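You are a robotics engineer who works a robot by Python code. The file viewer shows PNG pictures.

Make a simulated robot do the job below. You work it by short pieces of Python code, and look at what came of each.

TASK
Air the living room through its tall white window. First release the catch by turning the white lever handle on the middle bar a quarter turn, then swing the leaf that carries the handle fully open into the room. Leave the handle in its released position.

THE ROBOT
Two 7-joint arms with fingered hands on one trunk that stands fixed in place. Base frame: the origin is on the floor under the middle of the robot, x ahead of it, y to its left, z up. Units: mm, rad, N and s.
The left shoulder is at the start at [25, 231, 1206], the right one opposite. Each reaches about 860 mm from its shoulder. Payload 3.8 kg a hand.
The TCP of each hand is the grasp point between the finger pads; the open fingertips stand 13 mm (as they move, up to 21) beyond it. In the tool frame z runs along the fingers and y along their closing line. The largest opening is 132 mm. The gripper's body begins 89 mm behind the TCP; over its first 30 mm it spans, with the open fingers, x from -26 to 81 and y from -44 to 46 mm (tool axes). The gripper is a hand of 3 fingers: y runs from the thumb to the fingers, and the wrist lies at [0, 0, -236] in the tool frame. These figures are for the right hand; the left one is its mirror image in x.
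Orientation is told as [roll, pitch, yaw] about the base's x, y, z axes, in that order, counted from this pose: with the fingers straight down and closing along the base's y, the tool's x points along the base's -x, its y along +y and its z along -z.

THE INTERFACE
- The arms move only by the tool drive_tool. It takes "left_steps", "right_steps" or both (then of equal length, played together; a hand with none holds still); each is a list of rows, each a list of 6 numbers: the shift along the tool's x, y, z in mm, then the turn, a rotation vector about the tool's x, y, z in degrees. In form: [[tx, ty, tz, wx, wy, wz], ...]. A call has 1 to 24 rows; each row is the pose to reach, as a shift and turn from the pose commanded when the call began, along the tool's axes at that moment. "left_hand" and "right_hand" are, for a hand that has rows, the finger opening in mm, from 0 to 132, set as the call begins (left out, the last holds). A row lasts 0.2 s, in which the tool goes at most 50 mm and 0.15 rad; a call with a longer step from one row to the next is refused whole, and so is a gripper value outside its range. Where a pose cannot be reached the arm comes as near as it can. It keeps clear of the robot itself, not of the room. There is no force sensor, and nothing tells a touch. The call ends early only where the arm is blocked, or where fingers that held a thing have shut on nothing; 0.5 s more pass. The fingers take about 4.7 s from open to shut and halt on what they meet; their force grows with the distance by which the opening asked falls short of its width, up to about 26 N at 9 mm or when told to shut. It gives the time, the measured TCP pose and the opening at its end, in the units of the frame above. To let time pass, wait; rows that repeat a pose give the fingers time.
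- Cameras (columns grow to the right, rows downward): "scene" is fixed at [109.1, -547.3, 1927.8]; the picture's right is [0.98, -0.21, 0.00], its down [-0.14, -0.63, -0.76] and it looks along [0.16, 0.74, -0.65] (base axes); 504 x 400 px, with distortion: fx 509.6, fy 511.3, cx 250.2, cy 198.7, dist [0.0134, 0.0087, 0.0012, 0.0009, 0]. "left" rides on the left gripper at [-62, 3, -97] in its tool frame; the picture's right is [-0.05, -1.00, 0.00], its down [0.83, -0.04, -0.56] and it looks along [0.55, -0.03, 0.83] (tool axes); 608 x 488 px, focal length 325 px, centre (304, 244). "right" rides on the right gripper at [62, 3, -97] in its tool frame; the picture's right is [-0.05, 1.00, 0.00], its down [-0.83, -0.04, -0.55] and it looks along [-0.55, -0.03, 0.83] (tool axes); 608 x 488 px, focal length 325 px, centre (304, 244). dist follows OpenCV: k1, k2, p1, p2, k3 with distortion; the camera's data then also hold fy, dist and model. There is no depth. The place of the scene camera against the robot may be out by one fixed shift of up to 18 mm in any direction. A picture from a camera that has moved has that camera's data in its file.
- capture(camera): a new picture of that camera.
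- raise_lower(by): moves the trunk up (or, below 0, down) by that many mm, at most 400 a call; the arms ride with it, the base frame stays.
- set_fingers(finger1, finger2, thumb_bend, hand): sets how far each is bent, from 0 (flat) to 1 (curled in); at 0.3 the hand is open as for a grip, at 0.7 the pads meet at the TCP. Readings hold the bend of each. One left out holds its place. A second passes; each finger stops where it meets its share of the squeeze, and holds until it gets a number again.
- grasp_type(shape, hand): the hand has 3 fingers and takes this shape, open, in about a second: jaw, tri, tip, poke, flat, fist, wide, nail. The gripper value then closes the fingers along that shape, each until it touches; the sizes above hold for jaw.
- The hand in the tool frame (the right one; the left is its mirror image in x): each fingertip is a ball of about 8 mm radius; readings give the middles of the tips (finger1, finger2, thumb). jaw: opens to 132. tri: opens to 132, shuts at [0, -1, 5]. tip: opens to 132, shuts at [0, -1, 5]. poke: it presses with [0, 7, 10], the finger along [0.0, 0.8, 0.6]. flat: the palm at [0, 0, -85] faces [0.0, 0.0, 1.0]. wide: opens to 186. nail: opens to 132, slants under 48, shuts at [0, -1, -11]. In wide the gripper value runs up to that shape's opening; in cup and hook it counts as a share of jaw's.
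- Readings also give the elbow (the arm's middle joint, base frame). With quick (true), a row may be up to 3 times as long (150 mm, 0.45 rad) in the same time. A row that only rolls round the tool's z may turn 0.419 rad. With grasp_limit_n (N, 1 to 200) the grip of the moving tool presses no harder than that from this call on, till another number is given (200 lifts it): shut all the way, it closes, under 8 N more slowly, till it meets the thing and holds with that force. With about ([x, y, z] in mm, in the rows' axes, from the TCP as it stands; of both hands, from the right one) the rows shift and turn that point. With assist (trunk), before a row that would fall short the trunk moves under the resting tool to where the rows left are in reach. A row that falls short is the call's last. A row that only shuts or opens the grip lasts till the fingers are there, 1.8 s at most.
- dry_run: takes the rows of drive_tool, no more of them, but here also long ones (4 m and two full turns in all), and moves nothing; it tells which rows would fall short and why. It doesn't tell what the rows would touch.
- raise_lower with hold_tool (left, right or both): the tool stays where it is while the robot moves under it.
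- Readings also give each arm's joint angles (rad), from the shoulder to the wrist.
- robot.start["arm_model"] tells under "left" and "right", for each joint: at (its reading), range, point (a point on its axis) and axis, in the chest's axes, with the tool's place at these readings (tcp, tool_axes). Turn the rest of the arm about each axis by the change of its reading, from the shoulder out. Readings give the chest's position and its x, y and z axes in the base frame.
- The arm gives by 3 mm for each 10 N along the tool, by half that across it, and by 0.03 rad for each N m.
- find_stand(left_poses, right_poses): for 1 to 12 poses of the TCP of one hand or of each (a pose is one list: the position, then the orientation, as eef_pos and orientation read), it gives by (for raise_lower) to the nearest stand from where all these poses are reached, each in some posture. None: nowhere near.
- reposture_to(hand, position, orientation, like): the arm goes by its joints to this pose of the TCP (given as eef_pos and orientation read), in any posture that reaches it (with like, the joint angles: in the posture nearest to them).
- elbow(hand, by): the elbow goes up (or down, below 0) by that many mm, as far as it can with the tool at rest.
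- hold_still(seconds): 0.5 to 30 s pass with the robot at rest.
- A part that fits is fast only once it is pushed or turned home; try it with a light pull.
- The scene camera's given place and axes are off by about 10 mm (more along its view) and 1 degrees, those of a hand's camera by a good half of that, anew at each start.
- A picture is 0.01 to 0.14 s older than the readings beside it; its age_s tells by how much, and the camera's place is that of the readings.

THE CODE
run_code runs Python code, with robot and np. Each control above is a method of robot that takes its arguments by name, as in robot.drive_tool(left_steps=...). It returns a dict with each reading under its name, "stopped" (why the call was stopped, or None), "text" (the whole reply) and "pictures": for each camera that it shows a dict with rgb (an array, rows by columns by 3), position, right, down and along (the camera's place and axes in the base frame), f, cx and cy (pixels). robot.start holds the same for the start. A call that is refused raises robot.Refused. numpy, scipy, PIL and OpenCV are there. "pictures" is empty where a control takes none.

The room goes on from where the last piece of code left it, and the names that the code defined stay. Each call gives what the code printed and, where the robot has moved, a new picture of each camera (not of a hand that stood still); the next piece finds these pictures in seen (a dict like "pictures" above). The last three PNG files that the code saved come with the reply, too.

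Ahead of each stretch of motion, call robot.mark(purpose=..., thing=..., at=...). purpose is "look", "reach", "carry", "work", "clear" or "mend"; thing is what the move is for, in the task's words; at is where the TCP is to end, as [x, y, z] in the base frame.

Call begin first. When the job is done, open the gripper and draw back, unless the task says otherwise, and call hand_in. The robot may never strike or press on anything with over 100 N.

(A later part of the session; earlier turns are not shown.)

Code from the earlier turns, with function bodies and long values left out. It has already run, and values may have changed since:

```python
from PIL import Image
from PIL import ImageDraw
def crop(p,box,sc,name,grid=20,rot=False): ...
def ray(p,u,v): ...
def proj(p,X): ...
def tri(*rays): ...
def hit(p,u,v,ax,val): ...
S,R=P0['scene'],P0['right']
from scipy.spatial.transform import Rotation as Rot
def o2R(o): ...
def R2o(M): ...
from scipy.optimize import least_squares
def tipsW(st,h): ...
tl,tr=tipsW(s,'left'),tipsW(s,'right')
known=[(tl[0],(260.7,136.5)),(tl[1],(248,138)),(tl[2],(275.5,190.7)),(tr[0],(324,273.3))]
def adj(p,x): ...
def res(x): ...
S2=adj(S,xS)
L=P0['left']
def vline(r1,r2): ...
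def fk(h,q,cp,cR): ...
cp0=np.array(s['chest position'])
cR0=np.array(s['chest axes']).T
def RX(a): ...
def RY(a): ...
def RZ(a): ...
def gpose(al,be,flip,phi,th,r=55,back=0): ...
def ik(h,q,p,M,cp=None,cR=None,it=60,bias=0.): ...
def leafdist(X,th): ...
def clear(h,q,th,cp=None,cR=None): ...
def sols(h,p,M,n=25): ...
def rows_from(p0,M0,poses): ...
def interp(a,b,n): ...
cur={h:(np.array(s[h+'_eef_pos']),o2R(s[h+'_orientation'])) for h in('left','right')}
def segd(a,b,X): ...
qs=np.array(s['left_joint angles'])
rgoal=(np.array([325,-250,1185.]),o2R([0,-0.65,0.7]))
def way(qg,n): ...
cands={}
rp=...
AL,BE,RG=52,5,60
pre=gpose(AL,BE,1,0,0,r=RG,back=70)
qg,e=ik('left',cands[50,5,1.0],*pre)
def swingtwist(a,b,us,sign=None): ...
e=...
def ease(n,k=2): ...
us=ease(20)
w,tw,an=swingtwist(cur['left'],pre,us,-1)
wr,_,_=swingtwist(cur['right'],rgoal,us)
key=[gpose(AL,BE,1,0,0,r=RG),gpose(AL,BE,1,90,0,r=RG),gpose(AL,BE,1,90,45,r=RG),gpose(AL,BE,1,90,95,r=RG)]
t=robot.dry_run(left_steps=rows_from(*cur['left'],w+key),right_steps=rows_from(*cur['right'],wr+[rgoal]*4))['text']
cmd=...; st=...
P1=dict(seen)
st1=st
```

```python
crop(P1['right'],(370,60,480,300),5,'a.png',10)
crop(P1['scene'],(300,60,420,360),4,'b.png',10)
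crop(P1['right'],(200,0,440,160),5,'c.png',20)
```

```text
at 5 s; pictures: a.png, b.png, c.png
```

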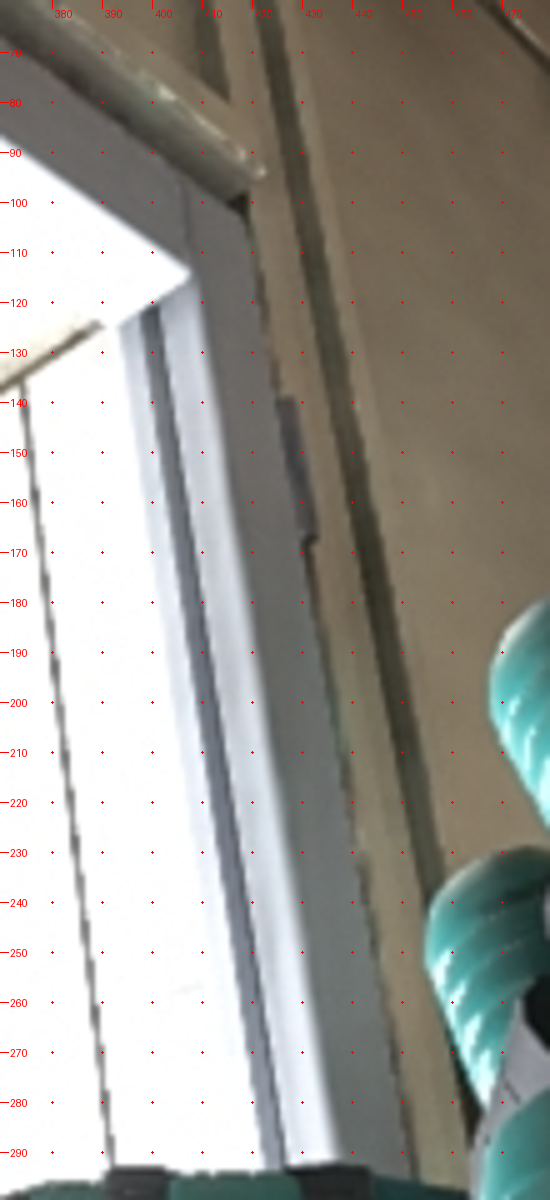

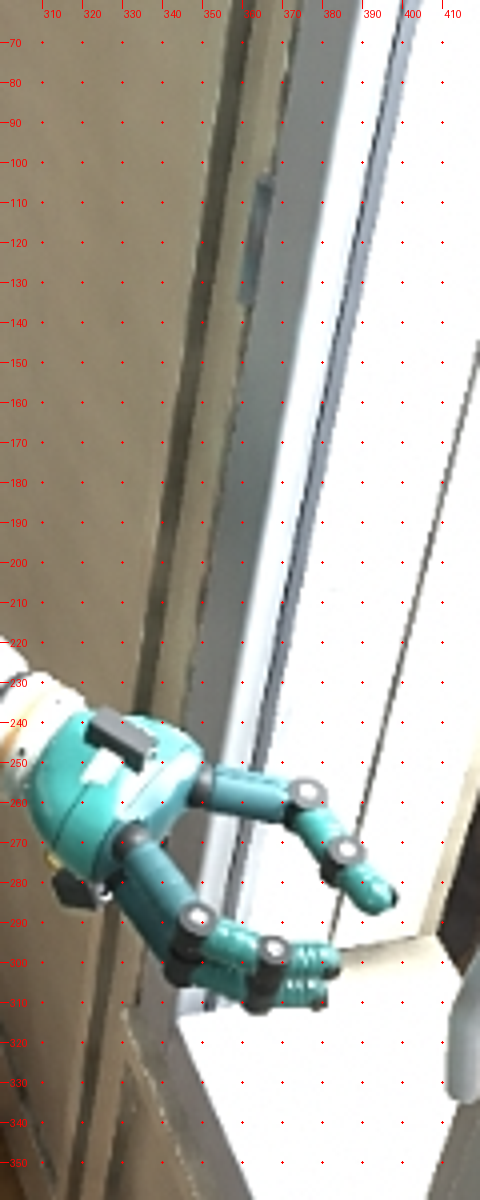

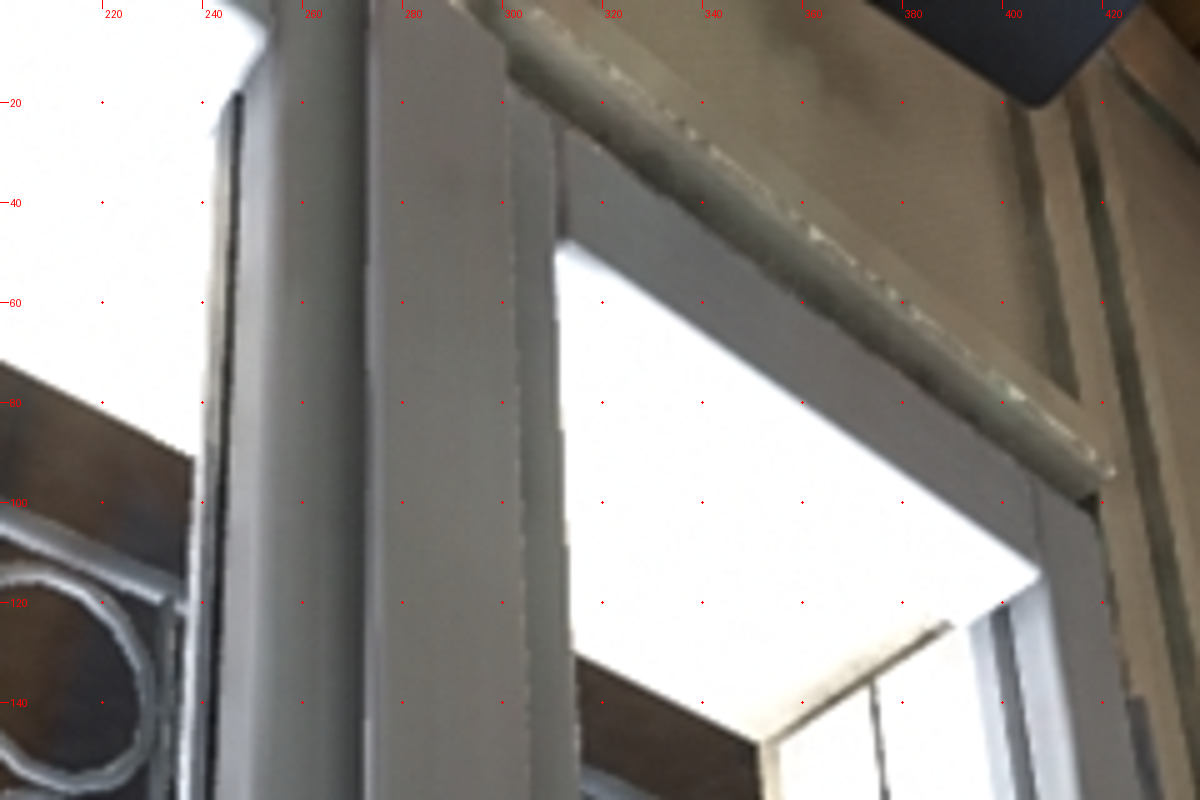

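```python
def adjc(p,x):
    B=np.c_[p['right'],p['down'],p['along']]
    return adj(p,np.r_[B@x[:3],B@x[3:6]])
views={'S':(S,0),'R0':(R,1),'R1':(P1['right'],1),'L0':(L,2),'L1':(P1['left'],2)}
t1=tipsW(st1,'left')
kn=[('S',X,uv,0.8) for X,uv in known]
for X,a,b,c in zip(t1,[(377,307),(380,299),(393,283.7)],[(378.5,303),(378.5,326),(368.5,320)],[(223.5,193),(227.5,243.5),(368,225)]):
    kn+=[('S',X,a,.8),('R1',X,b,1.5),('L1',X,c,2.5)]
kn+=[('R0',X,uv,6) for X,uv in zip(tr,[(497,199),(478,251),(105,241)])]+[('L0',X,uv,6) for X,uv in zip(tl,[(97,187),(115,240),(486,230)])]
un={'ptR':{'S':(455,277.5),'R0':(378.5,402),'R1':(291,407),'L1':(328.5,274.5)},
'ptL':{'S':(447,268),'R0':(404.5,401),'R1':(307.5,404.5),'L1':(349,290)},
'pbR':{'S':(445.5,303),'R0':(366.5,340.5),'R1':(291,340.5),'L1':(338,192)},
'neck':{'S':(444.5,286.5),'R0':(384.3,368),'R1':(299.5,372),'L1':(342,242)},
'tip':{'S':(415,331.5),'R0':(365.5,266),'R1':(311.3,264),'L1':(326.5,39)},
'hlo':{'R0':(528,171),'R1':(427,139)},'hhi':{'R0':(551,186),'R1':(431.3,168)},
'gcL':{'S':(343.7,314.7),'R0':(485,166),'R1':(408,114)},
'gcR':{'R0':(361.5,170.5),'R1':(310.5,47)},
'drip':{'S':(331,311),'R0':(499,150),'R1':(422,94)},
'sill':{'S':(408,293),'R1':(351,148)},
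'stool':{'R0':(457,6),'L0':(259,61)},'stool2':{'R0':(451,122),'R1':(406,21),'S':(322,367)}}
def bundle():
    names=list(un)
    X0=np.array([tri(*[ray(views[v][0],*uv) for v,uv in un[n].items()])[0] for n in names])
    def res(x):
        C={v:adjc(p,x[6*i:6*i+6]) for v,(p,i) in views.items()};X=x[18:].reshape(-1,3);r=[]
        for v,Y,uv,sg in kn:r+=list((proj(C[v],Y)-uv)/sg)
        for n,Y in zip(names,X):
            for v,uv in un[n].items(): r+=list((proj(C[v],Y)-uv)/(1.5 if v[0]=='L' else 1))
        return np.r_[r,x[:18]/np.array([12,12,16,.012,.012,.012]+[4,4,7,.008,.008,.008]*2)]
    f=least_squares(res,np.r_[np.zeros(18),X0.ravel()],x_scale='jac',loss='soft_l1')
    cov=np.linalg.inv(f.jac.T@f.jac);sd=np.sqrt(np.diag(cov))
    print(f.x[:18].reshape(3,6),np.abs(f.fun).max(),np.sqrt((f.fun**2).mean()))
    for n,Y,e in zip(names,f.x[18:].reshape(-1,3),sd[18:].reshape(-1,3)):print(n,Y.round(1),e.round(1))
    return f.x[:18].reshape(3,6),dict(zip(names,f.x[18:].reshape(-1,3)))
CX,PT=bundle()
C={v:adjc(p,CX[i]) for v,(p,i) in views.items()}
# lever centre line: intersect R1 rays with the centre line in L1
cl=np.array([(326.5,39),(319,80),(311,120),(306.5,150),(305.5,170),(306,200),(307.5,235),(308,245)])
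for uv in[(311.3,264),(315,285),(319,308),(319,325),(318.3,345),(317.3,362)]:
    o,d=ray(C['R1'],*uv);ts=np.arange(300,420,.2);U=np.array([proj(C['L1'],o+t*d) for t in ts])
    i=np.abs(U[:,0]-np.interp(U[:,1],cl[:,1],cl[:,0])).argmin();X=o+ts[i]*d
    print(X.round(1),U[i].round(),proj(C['R0'],X).round(1),proj(C['S'],X).round(1),'depthL',((X-C['L1']['position'])@C['L1']['along']).round(),ts[i].round())
print('strip R edge',vline(ray(C['R0'],352,370),ray(C['L1'],339,100)),vline(ray(C['R1'],275.5,370),ray(C['L1'],339,100)))
print('strip L edge',vline(ray(C['R0'],411,370),ray(C['L1'],411,100)),vline(ray(C['R1'],313,390),ray(C['L1'],411,100)))
print('hinge2',[hit(C['S'],363.5,120,1,y).round() for y in(300,320,340)])
for uv in [(240,120),(300,118),(390,114),(470,109),(600,103)]: print(hit(C['R0'],*uv,2,0))
```

```text
[[ 4.229  9.77  14.746 -0.009  0.     0.009]
 [ 3.526  0.313 -6.01   0.     0.006 -0.007]
 [ 3.4    1.415 -8.988 -0.011 -0.005  0.001]] 1.8071444044060172 0.5357895719193482
ptR [ 547.   -91.4 1277.6] [1.1 1.  1.1]
ptL [ 546.2  -69.  1277.4] [1.2 1.  1.1]
pbR [ 548.   -90.6 1209.8] [1.1 1.  1. ]
neck [ 546.   -79.8 1243.5] [1.1 1.  1. ]
tip [ 518.2  -79.9 1124. ] [1.  1.  0.9]
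hlo [575.4 364.1 713.2] [4.5 9.7 9.7]
hhi [577.2 365.3 796.4] [4.1 8.9 7.9]
gcL [568.1 276.2 686. ] [ 4.8  8.4 10.2]
gcR [572.8 -17.2 678.9] [5.2 4.5 9.6]
drip [572.9 370.6 568.4] [ 6.1 13.3 15.3]
sill [844.  382.7 576.9] [11.9 14.9 16.3]
stool [249.  241.  428.5] [ 3.6 11.9 33.8]
stool2 [541.1 301.1 383.3] [ 5.8 12.8 20. ]
[ 518.5  -80.  1123.5] [326.  37.] [365.5 266.5] [415.3 331.6] depthL 154.0 388.0
[ 513.6  -79.6 1149.7] [315.  98.] [369.8 277.2] [415.6 323.2] depthL 164.0 378.0
[ 509.   -78.9 1176.5] [306. 153.] [375.1 290.1] [416.2 314.1] depthL 174.0 371.0
[ 509.8  -79.1 1194.9] [306. 186.] [378.1 303. ] [418.9 307.5] depthL 183.0 369.0
[ 512.2  -79.3 1215.9] [307. 218.] [381.9 320.2] [422.8 299.7] depthL 195.0 369.0
[ 514.5  -79.6 1233.2] [308. 242.] [385.1 336.1] [426.4 293. ] depthL 205.0 371.0
strip R edge (array([ 558.377, -108.819, 1236.975]), array([ 558.377, -108.819, 1154.692])) (array([ 555.538, -105.883, 1240.592]), array([ 555.538, -105.883, 1154.319]))
strip L edge (array([ 555.334,  -52.464, 1240.897]), array([ 555.334,  -52.464, 1148.718])) (array([ 555.699,  -52.718, 1264.899]), array([ 555.699,  -52.718, 1148.753]))
hinge2 [array([ 544.,  300., 1332.]), array([ 554.,  320., 1318.]), array([ 564.,  340., 1304.])]
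[ 590.57 -427.7     0.  ]
[ 593.753 -173.803    0.   ]
[594.485 203.662   0.   ]
[589.398 533.863   0.   ]
[ 589.605 1063.238    0.   ]
at 5 s; pictures: none, as the robot has not moved
```

```python
H=np.array([568,350,0.]);PV=np.array([509.5,-79.6,1243.5])
def sym(a,b):
    o,d1=ray(C['L0'],*a);_,d2=ray(C['L0'],*b);F=np.array([1,-1,1]);X,e=tri((o,d1),(o*F,d2*F));return X.round(),e,np.linalg.norm((X-H)[:2]).round()
print(sym((322,226),(438,232)),sym((309,190),(432,196)),sym((308,163),(405,170)))
def overlay(p,img,curves,name,sc=2):
    im=Image.fromarray(img).resize((img.shape[1]*sc,img.shape[0]*sc),Image.BICUBIC);d=ImageDraw.Draw(im)
    for col,X in curves:
        d.line([tuple((proj(p,x)+.5)*sc) for x in X],fill=col,width=1)
    im.save(name)
arc=lambda z,r=458:[H+[-r*np.sin(a),-r*np.cos(a),z] for a in np.radians(np.arange(20,101,4))]
overlay(C['L0'],L['rgb'],[('red',arc(1100)),('yellow',arc(1000)),('blue',arc(800)),('magenta',arc(1200))],'a.png')
overlay(C['S'],P1['scene']['rgb'],[('red',arc(1100)),('yellow',arc(1000)),('blue',arc(800)),('magenta',arc(1200))],'b.png')
print('face',tri(ray(C['S'],207,313),ray(C['L0'],358,196)),[hit(C['S'],228,335,1,y).round() for y in (0,30,60)],hit(C['S'],217,375,1,0))
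key=[gpose(AL,BE,1,0,0,r=RG)]+[gpose(AL,BE,1,f,0,r=RG) for f in range(15,91,15)]+[gpose(AL,BE,1,90,t,r=RG) for t in range(8,121,8)]
print(robot.dry_run(left_steps=rows_from(*cmd['left'],key))['text'])
```

```text
(array([ 126.,   78., 1144.]), [0.7, 0.7], np.float64(519.0)) (array([ 138.,   95., 1058.]), [0.2, 0.2], np.float64(500.0)) (array([124.,  94., 910.]), [2.2, 2.2], np.float64(512.0))
face (array([ 161.656,   35.657, 1130.022]), [4.9, 4.9]) [array([ 189.,    0., 1106.]), array([ 193.,   30., 1061.]), array([ 197.,   60., 1017.])] [162.18    0.    978.151]
left hand would fall short: row 21, 22 (row 21: joint 2, 6 at its end (1 is at the shoulder); short by 37.0 mm and 0.122 rad; no clear posture reaches the last pose from here; it does with the tool turned by [0.471, 0.087, -0.209] rad about the base axes; with assist the robot looks for a place from which the rows are in reach)
left fingertips at the last pose, as now bent (base frame): [[297.0, 595.0, 1224.0], [276.0, 606.0, 1222.0], [265.0, 564.0, 1258.0]]
at 5 s; pictures: scene, a.png, b.png
```

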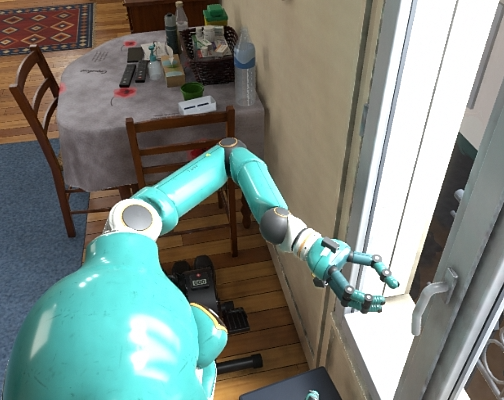

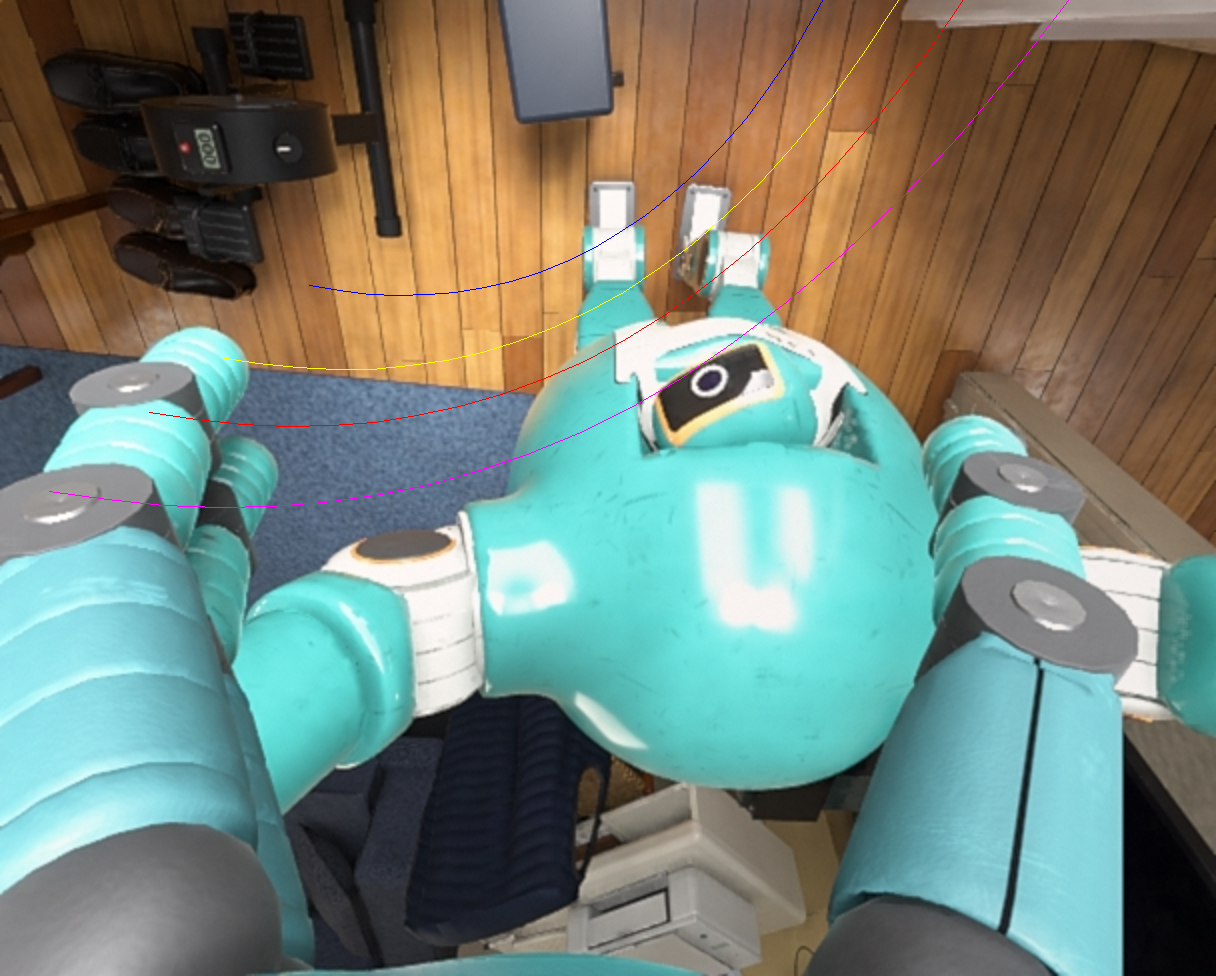

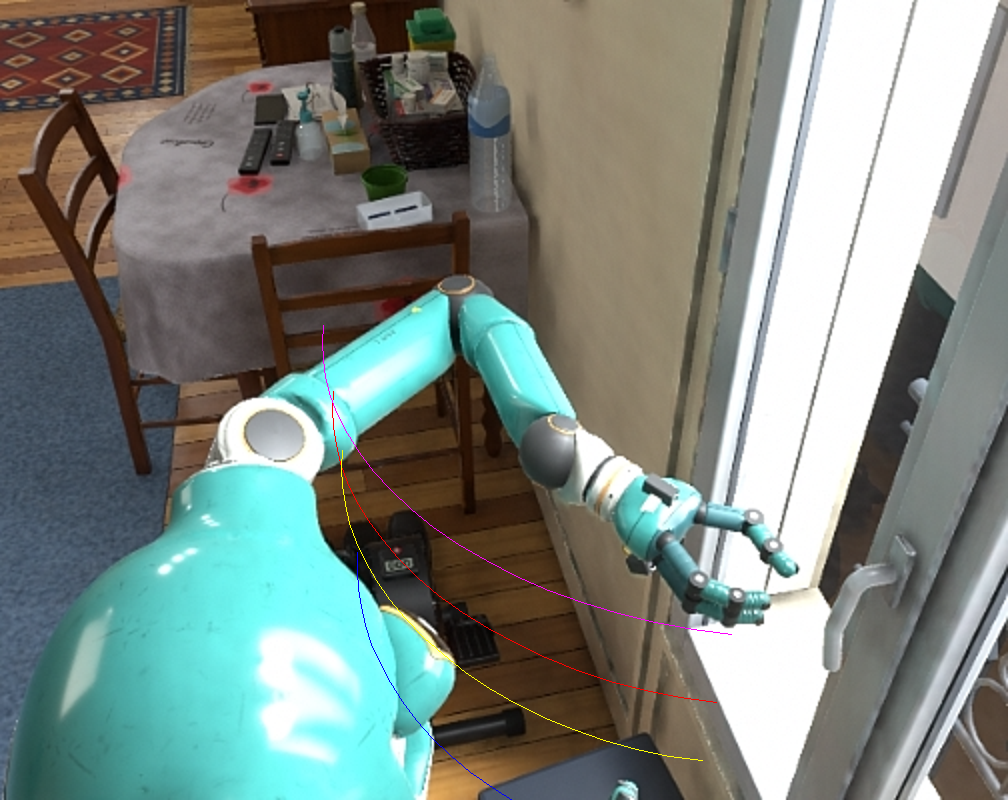

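```python
RG=65
def go(poses,**kw):
    global st
    st=robot.drive_tool(left_steps=rows_from(*cmd['left'],poses),**kw)
    cmd['left']=poses[-1]
    p=np.array(st['left_eef_pos']);M=o2R(st['left_orientation'])
    print('stopped',st['stopped'],'pos',p,'err',(p-poses[-1][0]).round(1),'rot err',np.degrees(Rot.from_matrix(M@poses[-1][1].T).as_rotvec()).round(2),'w',st['left_gripper_width'],'q',st['left_joint angles'],'elbow',st['left_elbow'],'tips',st['left_fingertips'],'chest',st['chest position'])
    return st
g=gpose(AL,BE,1,0,0,r=RG)
mid=gpose(AL,BE,1,0,0,r=RG,back=28)
robot.mark(purpose='reach',thing='white lever handle',at=[float(v) for v in g[0]])
go(interp(cmd['left'],mid,2)+[gpose(AL,BE,1,0,0,r=RG,back=10),g])
if not st['stopped']:
    go([g],left_hand=0)
print(st['text'])
```

```text
stopped None pos [ 508.9  -78.8 1177.5] err [-0.6  0.8 -1. ] rot err [ 0.1  -0.08  0.11] w 38.2 q [1.316, 0.82, -0.878, 2.122, -2.709, 0.698, 2.562] elbow [318.2, 387.9, 1117.1] tips [[-12.0, 26.8, 4.8], [11.6, 27.4, 5.2], [0.2, -28.7, 3.9]] chest [-6.9, 0.4, 1173.2]
stopped None pos [ 508.9  -80.5 1176.6] err [-0.6 -0.9 -1.9] rot err [ 0.03 -0.09  0.11] w 9.5 q [1.318, 0.819, -0.878, 2.122, -2.709, 0.698, 2.564] elbow [314.3, 387.7, 1116.6] tips [[-11.9, 11.1, 5.3], [11.8, 9.4, 4.4], [-0.1, -13.0, 2.3]] chest [-6.4, 0.0, 1173.1]
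clock: 7.7
left_eef_pos: [508.9, -80.5, 1176.6]
left_orientation: [-0.018, 1.484, 2.218]
left_gripper_width: 9.5
left_shape: jaw
left_bend: [0.68, 0.69, 0.66]
left_fingertips: [[-11.9, 11.1, 5.3], [11.8, 9.4, 4.4], [-0.1, -13.0, 2.3]]
left_joint angles: [1.318, 0.819, -0.878, 2.122, -2.709, 0.698, 2.564]
left_elbow: [314.3, 387.7, 1116.6]
right_eef_pos: [324.4, -251.7, 1185.6]
right_orientation: [0.002, -0.65, 0.702]
right_gripper_width: 131.8
right_shape: jaw
right_bend: [0.3, 0.3, 0.3]
right_fingertips: [[12.0, 73.5, 4.8], [-12.6, 74.1, 4.6], [-0.7, -74.5, 3.4]]
right_joint angles: [2.115, 2.082, -1.29, 2.423, 2.135, -1.178, -1.395]
right_elbow: [15.5, -544.9, 1283.3]
left joints allow a turn about the tool's z of: [5.76, -1.745]
trunk travel left (down, up): [-468.0, 13.0]
chest position: [-6.4, 0.0, 1173.1]
chest axes: [[0.9829, 0.0, -0.1844], [0.0, 1.0, 0.0003], [0.1844, -0.0003, 0.9829]]
at 8 s; pictures: scene, left
```

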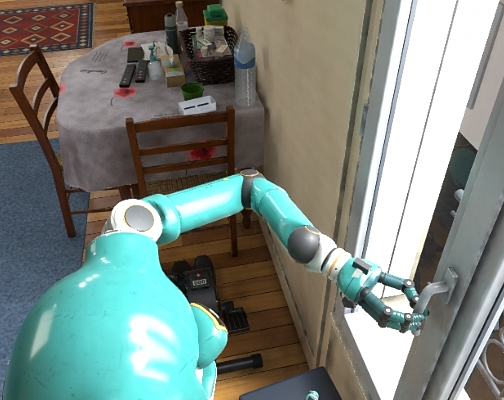

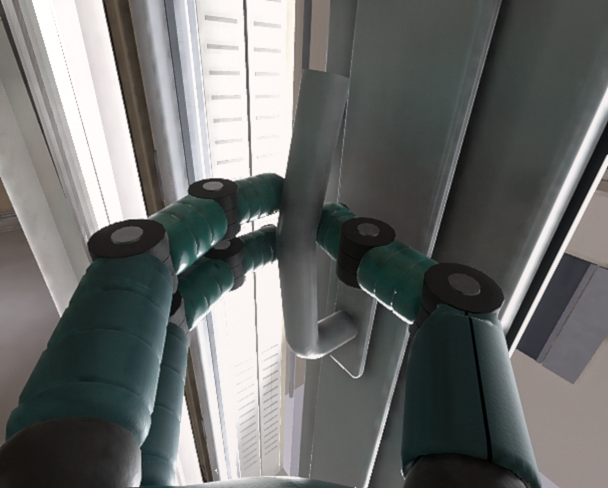

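```python
P2=dict(seen);P2['right']=robot.capture(camera='right')['pictures']['right']
robot.mark(purpose='work',thing='white lever handle',at=[float(v) for v in gpose(AL,BE,1,90,0,r=RG)[0]])
go([gpose(AL,BE,1,f,0,r=RG) for f in(3,6.5,10)])
pr=robot.capture(camera='right')['pictures']['right']
Image.fromarray(np.hstack([P2['right']['rgb'][240:430,260:420],pr['rgb'][240:430,260:420]])).resize((1280,760),Image.BICUBIC).save('a.png')
```

```text
stopped None pos [ 509.6  -70.9 1177.6] err [ 0.1 -2.6 -1.9] rot err [-0.25  0.01 -0.09] w 9.6 q [1.429, 0.883, -0.909, 2.122, -2.489, 0.778, 2.405] elbow [318.4, 395.9, 1156.0] tips [[-11.9, 11.1, 5.3], [11.8, 9.4, 4.4], [-0.1, -13.0, 2.3]] chest [-5.1, -1.6, 1172.0]
at 9 s; pictures: scene, left, a.png
```

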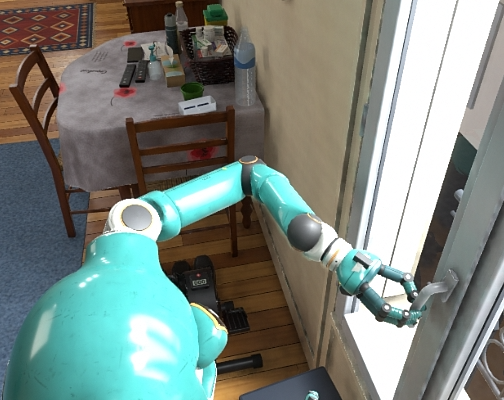

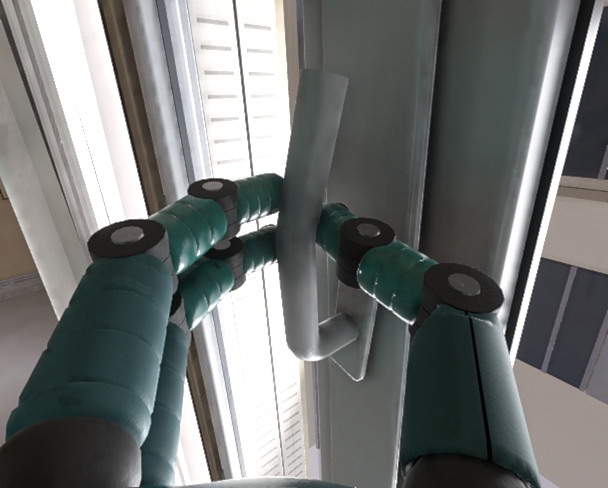

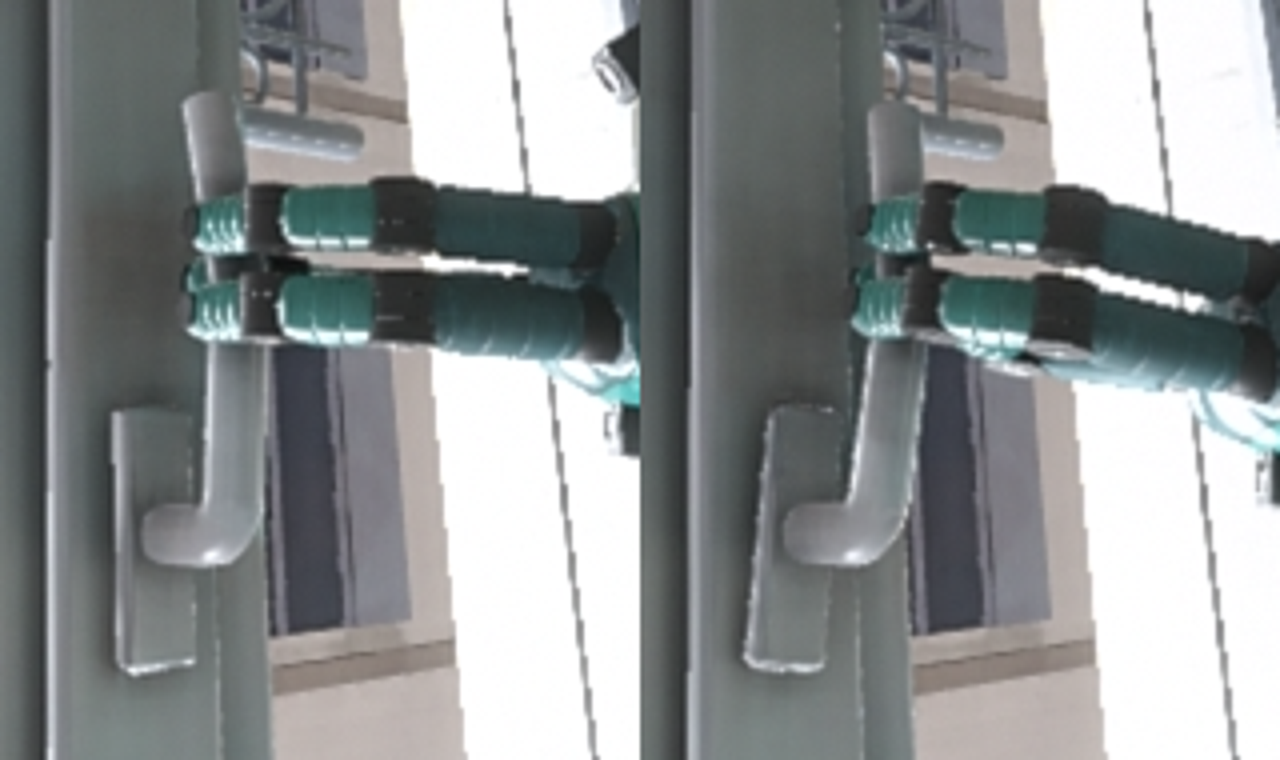

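```python
PH=91
go([gpose(AL,BE,1,10+(PH-10)*u,0,r=RG) for u in ease(13)])
P3=dict(st['pictures']);P3['right']=robot.capture(camera='right')['pictures']['right'];st3=st
print(P3.keys())
crop(P3['right'],(220,290,460,488),4,'a.png',10)
```

```text
stopped None pos [ 509.3  -11.5 1243.1] err [-0.2  3.1 -1.5] rot err [-0.07  0.11  0.49] w 9.7 q [2.274, 0.646, -1.29, 1.546, -1.679, 1.709, 1.389] elbow [306.4, 251.7, 1373.1] tips [[-11.9, 11.1, 5.3], [11.8, 9.4, 4.4], [-0.1, -13.0, 2.3]] chest [-5.1, 0.7, 1171.9]
dict_keys(['right'])
at 11 s; pictures: scene, left, a.png
```

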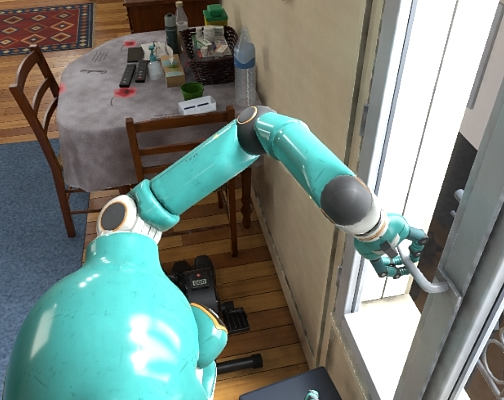

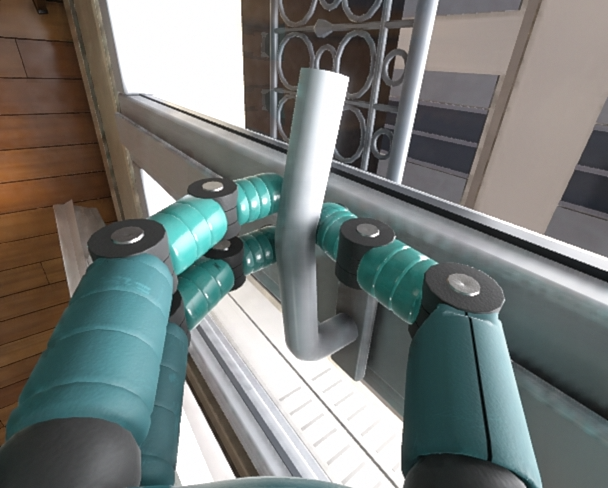

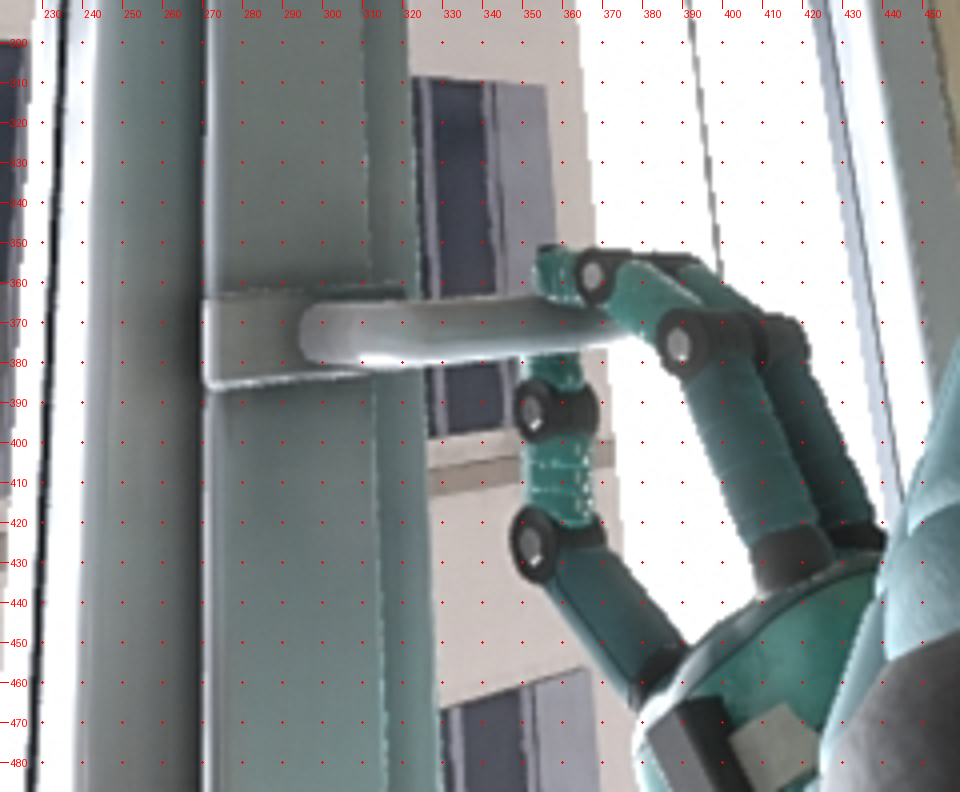

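```python
pr=P3['right'];P3=dict(seen);P3['right']=pr
c=adjc(pr,CX[1])
print(hit(c,299.5,372.5,0,546),hit(c,320,373,0,514),hit(c,347,371,0,510))
def spose(th,ph=None,back=0,dy=2.5):
    p,M=gpose(AL,BE,1,PH if ph is None else ph,0,r=RG,back=back)
    p=p+[0,dy,0]
    return H+RZ(-th)@(p-H),RZ(-th)@M
print(robot.dry_run(left_steps=rows_from(*cmd['left'],[spose(t) for t in range(5,116,5)]))['text'])
robot.mark(purpose='work',thing='window leaf that carries the handle',at=[float(v) for v in spose(90)[0]])
go([spose(t) for t in(0.7,1.5,2.3)])
pr=robot.capture(camera='right')['pictures']['right']
Image.fromarray(np.hstack([P3['right']['rgb'][0:488,200:480],pr['rgb'][0:488,200:480]])).resize((1120,976),Image.BICUBIC).save('a.png')
```

```text
[ 546.     -78.44  1243.676] [ 514.     -75.506 1243.732] [ 510.     -39.021 1243.321]
left hand would fall short: row 22, 23 (row 22: joint 6 at its end (1 is at the shoulder); short by 21.0 mm and 0.052 rad; no clear posture reaches the last pose from here; it does with the tool turned by [0.227, 0.07, -0.105] rad about the base axes; with assist the robot looks for a place from which the rows are in reach)
left fingertips at the last pose, as now bent (base frame): [[278.0, 556.0, 1235.0], [256.0, 564.0, 1234.0], [259.0, 545.0, 1250.0]]
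stopped None pos [ 494.7  -10.7 1243.9] err [-0.3 -1.2 -0.7] rot err [0.1  0.17 0.1 ] w 9.7 q [2.271, 0.684, -1.269, 1.627, -1.663, 1.707, 1.395] elbow [304.9, 261.6, 1375.5] tips [[-11.9, 11.1, 5.3], [11.8, 9.4, 4.4], [-0.1, -13.0, 2.3]] chest [-5.5, -0.6, 1172.4]
at 12 s; pictures: scene, left, a.png
```

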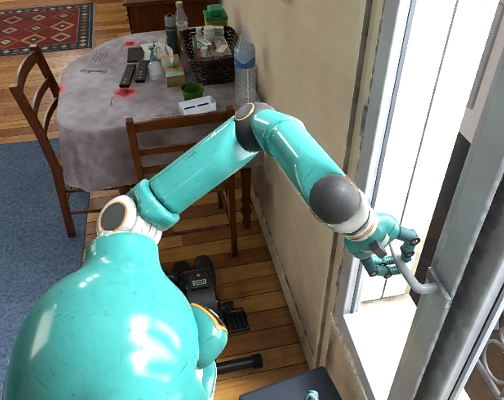

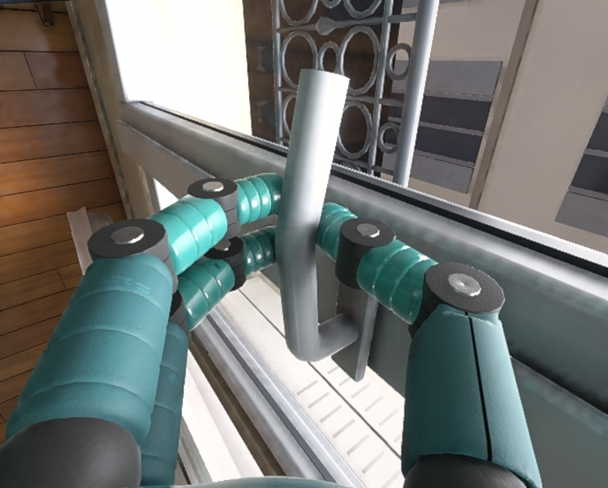

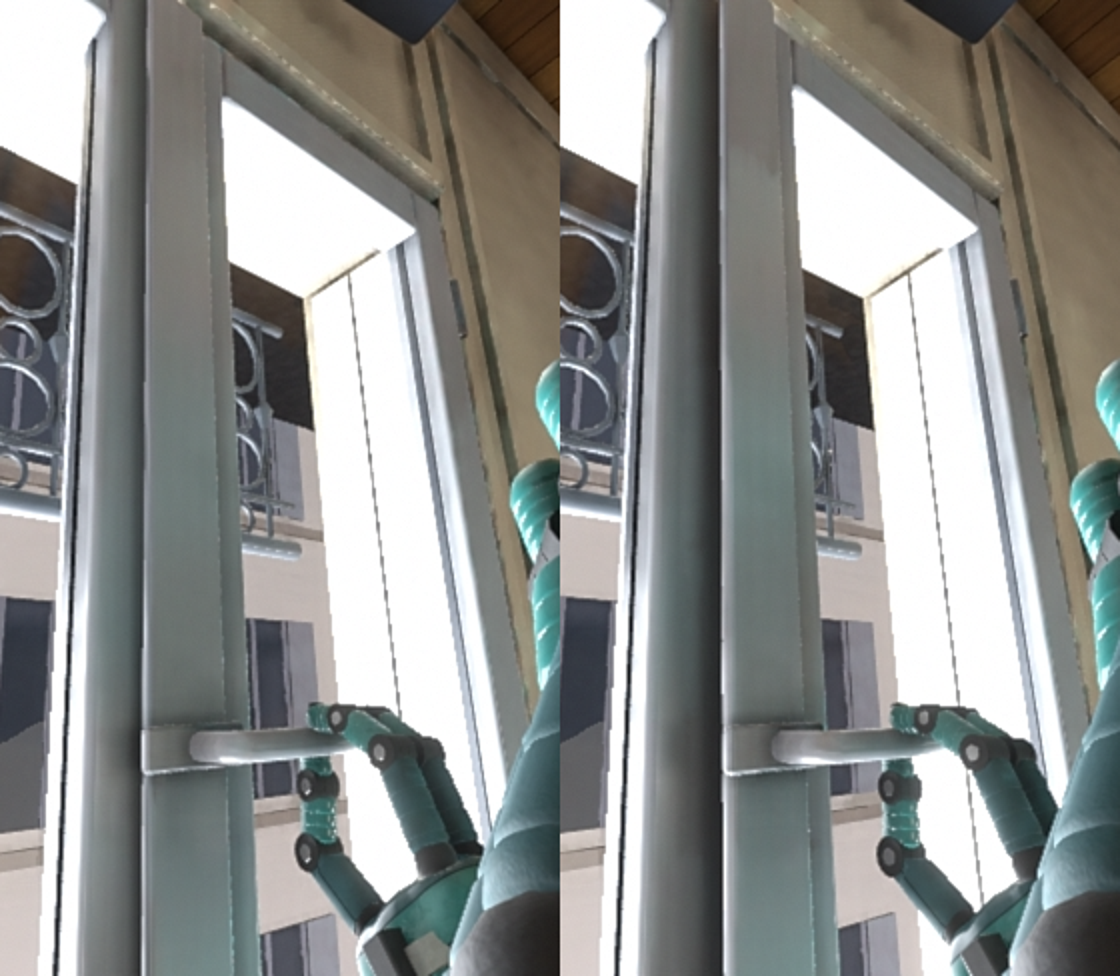

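```python
log=[(0,np.array(st3['left_eef_pos'])),(2.3,np.array(st['left_eef_pos']))]
go([spose(2.3+(35-2.3)*u) for u in ease(13)])
log.append((35,np.array(st['left_eef_pos'])))
def rep(th):
    p=np.array(st['left_eef_pos']);print('err in leaf frame',RZ(th)@(p-cmd['left'][0]))
rep(35)
pr=robot.capture(camera='right')['pictures']['right'];Image.fromarray(pr['rgb']).save('a.png')
```

```text
stopped None pos [ 311.5   86.3 1243.4] err [-0.9 -0.6 -1.2] rot err [-0.07  0.11  0.19] w 10.0 q [2.168, 1.274, -0.867, 2.384, -1.267, 1.536, 1.161] elbow [223.7, 439.1, 1361.0] tips [[-11.9, 11.1, 5.3], [11.8, 9.4, 4.4], [0.0, -11.9, 3.1]] chest [-6.1, -0.6, 1173.6]
err in leaf frame [-0.36  -1.023 -1.234]
at 15 s; pictures: scene, left, a.png
```

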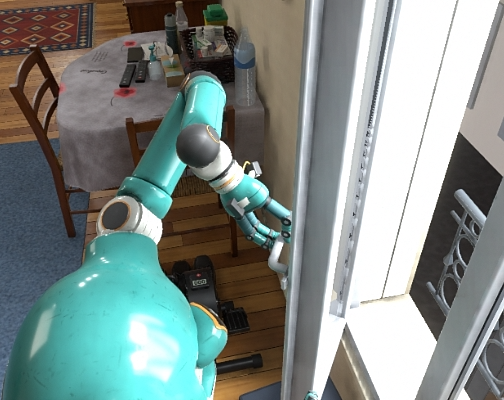

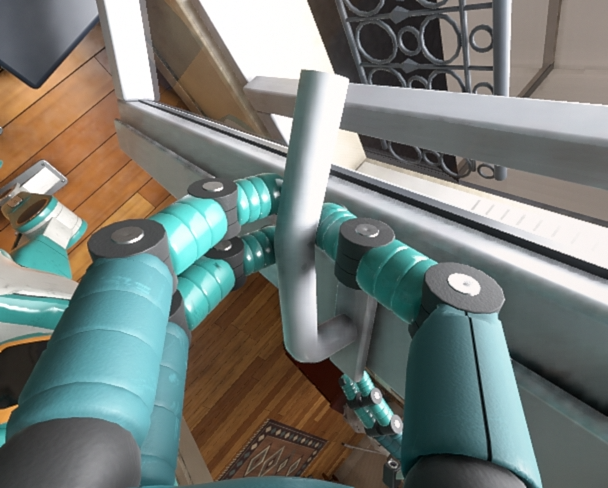

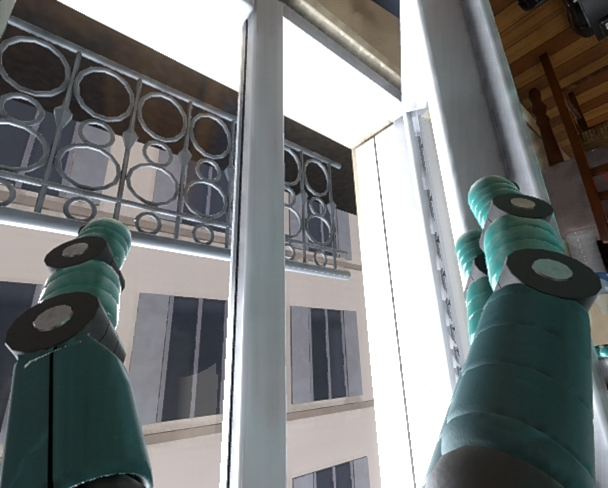

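```python
ps=[spose(35+(68-35)*u) for u in ease(14)]
t=robot.dry_run(left_steps=rows_from(*cmd['left'],ps+[spose(t) for t in range(72,105,4)]))['text'];print(t)
if t.startswith('every'):
    go(ps);rep(68)
    pr=robot.capture(camera='right')['pictures']['right'];Image.fromarray(pr['rgb']).save('a.png')
```

```text
every row is in reach
left fingertips at the last pose, as now bent (base frame): [[244.0, 497.0, 1235.0], [220.0, 501.0, 1234.0], [228.0, 483.0, 1250.0]]
stopped None pos [ 207.6  267.5 1242.2] err [-2.7 -1.1 -2.4] rot err [-0.11 -0.04  0.11] w 9.2 q [1.988, 2.372, -0.953, 2.332, -0.469, 1.438, -0.48] elbow [-78.5, 527.3, 1265.8] tips [[-11.9, 11.1, 5.3], [11.8, 9.4, 4.4], [0.0, -11.9, 3.1]] chest [-6.2, -0.4, 1172.4]
err in leaf frame [-0.016 -2.952 -2.434]
at 19 s; pictures: scene, left, a.png
```

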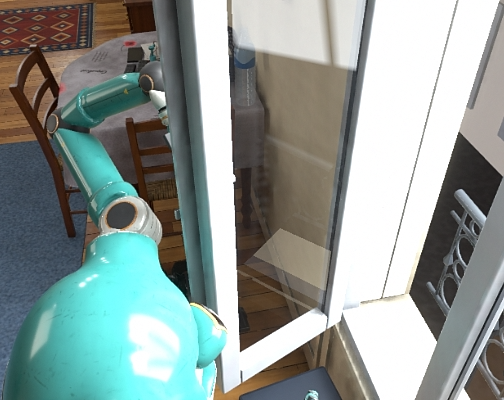

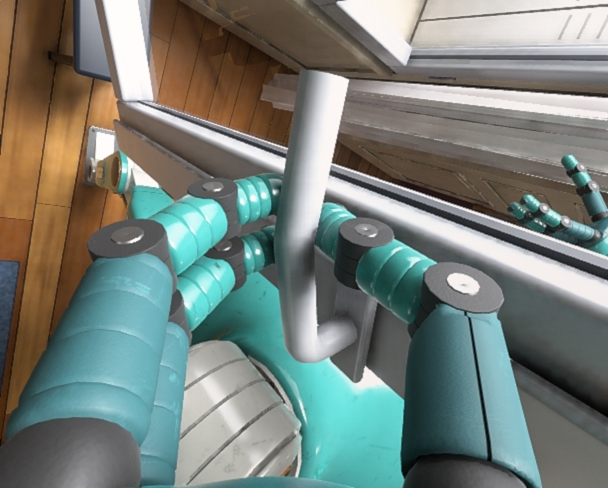

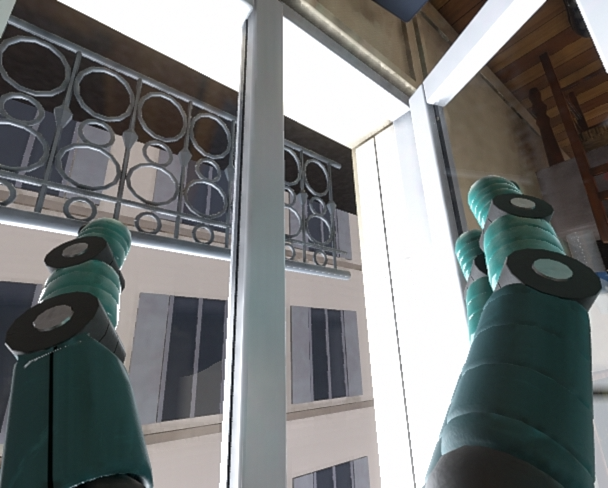

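```python
def lag(th): return RZ(th)@(np.array(st['left_eef_pos'])-cmd['left'][0])
TH=68;DY=0.3
for tgt in (76,81,86,91):
    n=4 if tgt-TH>5 else 2
    go([spose(TH+(tgt-TH)*u,dy=DY) for u in np.linspace(0,1,n+1)[1:]]);TH=tgt
    e=lag(TH);print(TH,'lag',e)
    if st['stopped'] or e[0]>2 or st['left_gripper_width']>12 or st['left_elbow'][0]>0: break
    DY+=0.5*e[1]
pr=robot.capture(camera='right')['pictures']['right'];Image.fromarray(pr['rgb']).save('a.png')
```

```text
stopped None pos [ 199.8  320.  1242.8] err [-0.6  1.4 -1.8] rot err [-0.04 -0.06  0.1 ] w 9.1 q [2.04, 2.416, -1.115, 2.189, -0.463, 1.611, -0.761] elbow [-89.0, 530.5, 1252.0] tips [[-11.9, 11.1, 5.3], [11.8, 9.4, 4.4], [0.0, -11.9, 3.1]] chest [-5.7, -0.0, 1172.9]
76 lag [-1.467 -0.211 -1.834]
stopped None pos [ 199.   351.1 1240.3] err [ 0.1  0.3 -4.3] rot err [0.1  0.09 0.18] w 7.7 q [2.04, 2.41, -1.187, 2.084, -0.469, 1.71, -0.918] elbow [-85.2, 525.3, 1250.9] tips [[-11.9, 11.1, 5.3], [11.7, 9.3, 3.9], [0.3, -8.4, 2.1]] chest [-5.3, -0.3, 1173.1]
81 lag [-0.311  0.13  -4.334]
stopped None pos [ 201.9  383.3 1239.9] err [ 1.4  0.4 -4.7] rot err [-0.21  0.27 -0.05] w 6.0 q [2.033, 2.381, -1.248, 1.962, -0.482, 1.813, -1.079] elbow [-74.1, 531.7, 1252.0] tips [[-12.4, 8.7, 4.1], [12.8, 7.1, 4.2], [-0.1, -3.3, 0.3]] chest [-5.0, -0.1, 1173.0]
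86 lag [-0.257  1.465 -4.734]
stopped None pos [ 203.5  409.9 1249.2] err [-2.  -4.9  4.6] rot err [ 0.35 -0.21  0.06] w 5.2 q [2.054, 2.323, -1.285, 1.822, -0.506, 1.927, -1.196] elbow [-58.6, 536.9, 1258.2] tips [[-11.8, -0.3, 1.1], [11.6, 2.3, 1.7], [0.2, -11.3, 2.6]] chest [-6.4, -2.1, 1173.0]
91 lag [ 4.971 -1.872  4.566]
at 23 s; pictures: scene, left, a.png
```

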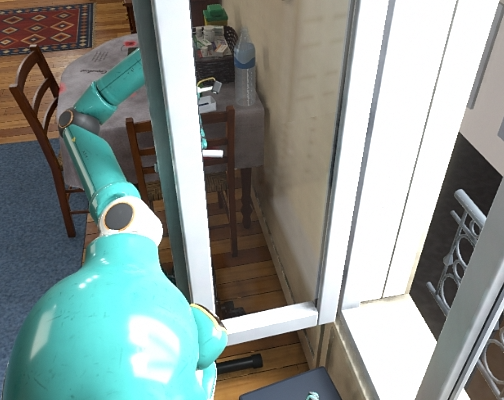

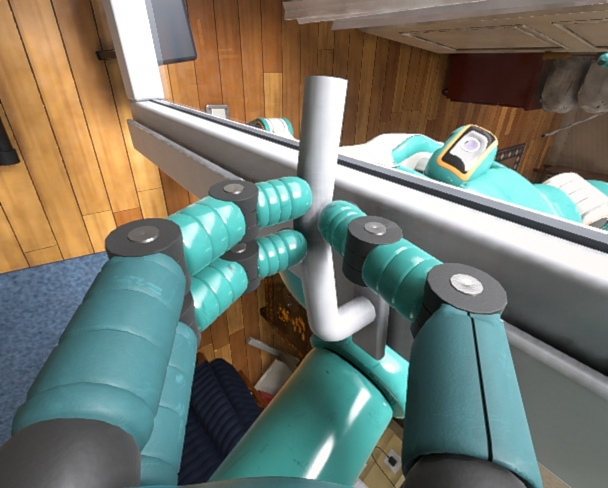

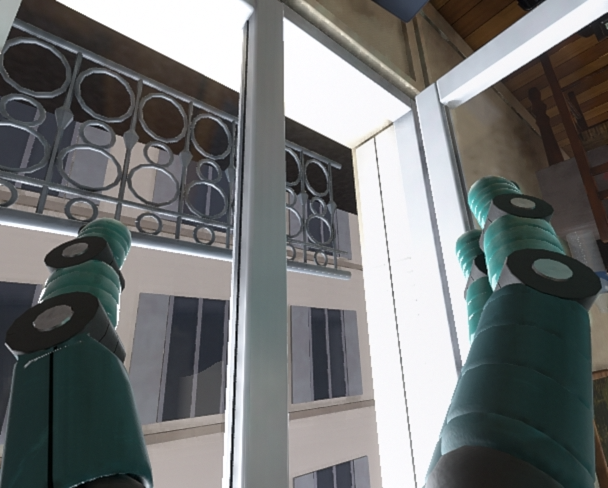

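```python
P4=dict(seen);P4['right']=pr;st4=st
crop(P4['right'],(380,0,608,160),5,'a.png',10)
crop(P4['scene'],(130,60,370,380),4,'b.png',10)
crop(P4['left'],(200,50,450,390),3.5,'c.png',10)
print(st['text'])
```

```text
clock: 22.6
left_eef_pos: [203.5, 409.9, 1249.2]
left_orientation: [-0.66, -0.09, 0.037]
left_gripper_width: 5.2
left_shape: jaw
left_bend: [0.74, 0.73, 0.67]
left_fingertips: [[-11.8, -0.3, 1.1], [11.6, 2.3, 1.7], [0.2, -11.3, 2.6]]
left_joint angles: [2.054, 2.323, -1.285, 1.822, -0.506, 1.927, -1.196]
left_elbow: [-58.6, 536.9, 1258.2]
right_eef_pos: [323.7, -252.5, 1184.5]
right_orientation: [0.001, -0.651, 0.7]
right_gripper_width: 131.8
right_shape: jaw
right_bend: [0.3, 0.3, 0.3]
right_fingertips: [[12.0, 73.5, 4.8], [-12.6, 74.1, 4.6], [-0.7, -74.5, 3.4]]
right_joint angles: [2.114, 2.082, -1.288, 2.421, 2.135, -1.178, -1.395]
right_elbow: [16.5, -542.9, 1281.6]
left joints allow a turn about the tool's z of: [1.92, -4.712]
trunk travel left (down, up): [-468.0, 13.0]
chest position: [-6.4, -2.1, 1173.0]
chest axes: [[0.9828, 0.0004, -0.1846], [-0.0001, 1.0, 0.0021], [0.1846, -0.0021, 0.9828]]
at 23 s; pictures: a.png, b.png, c.png
```

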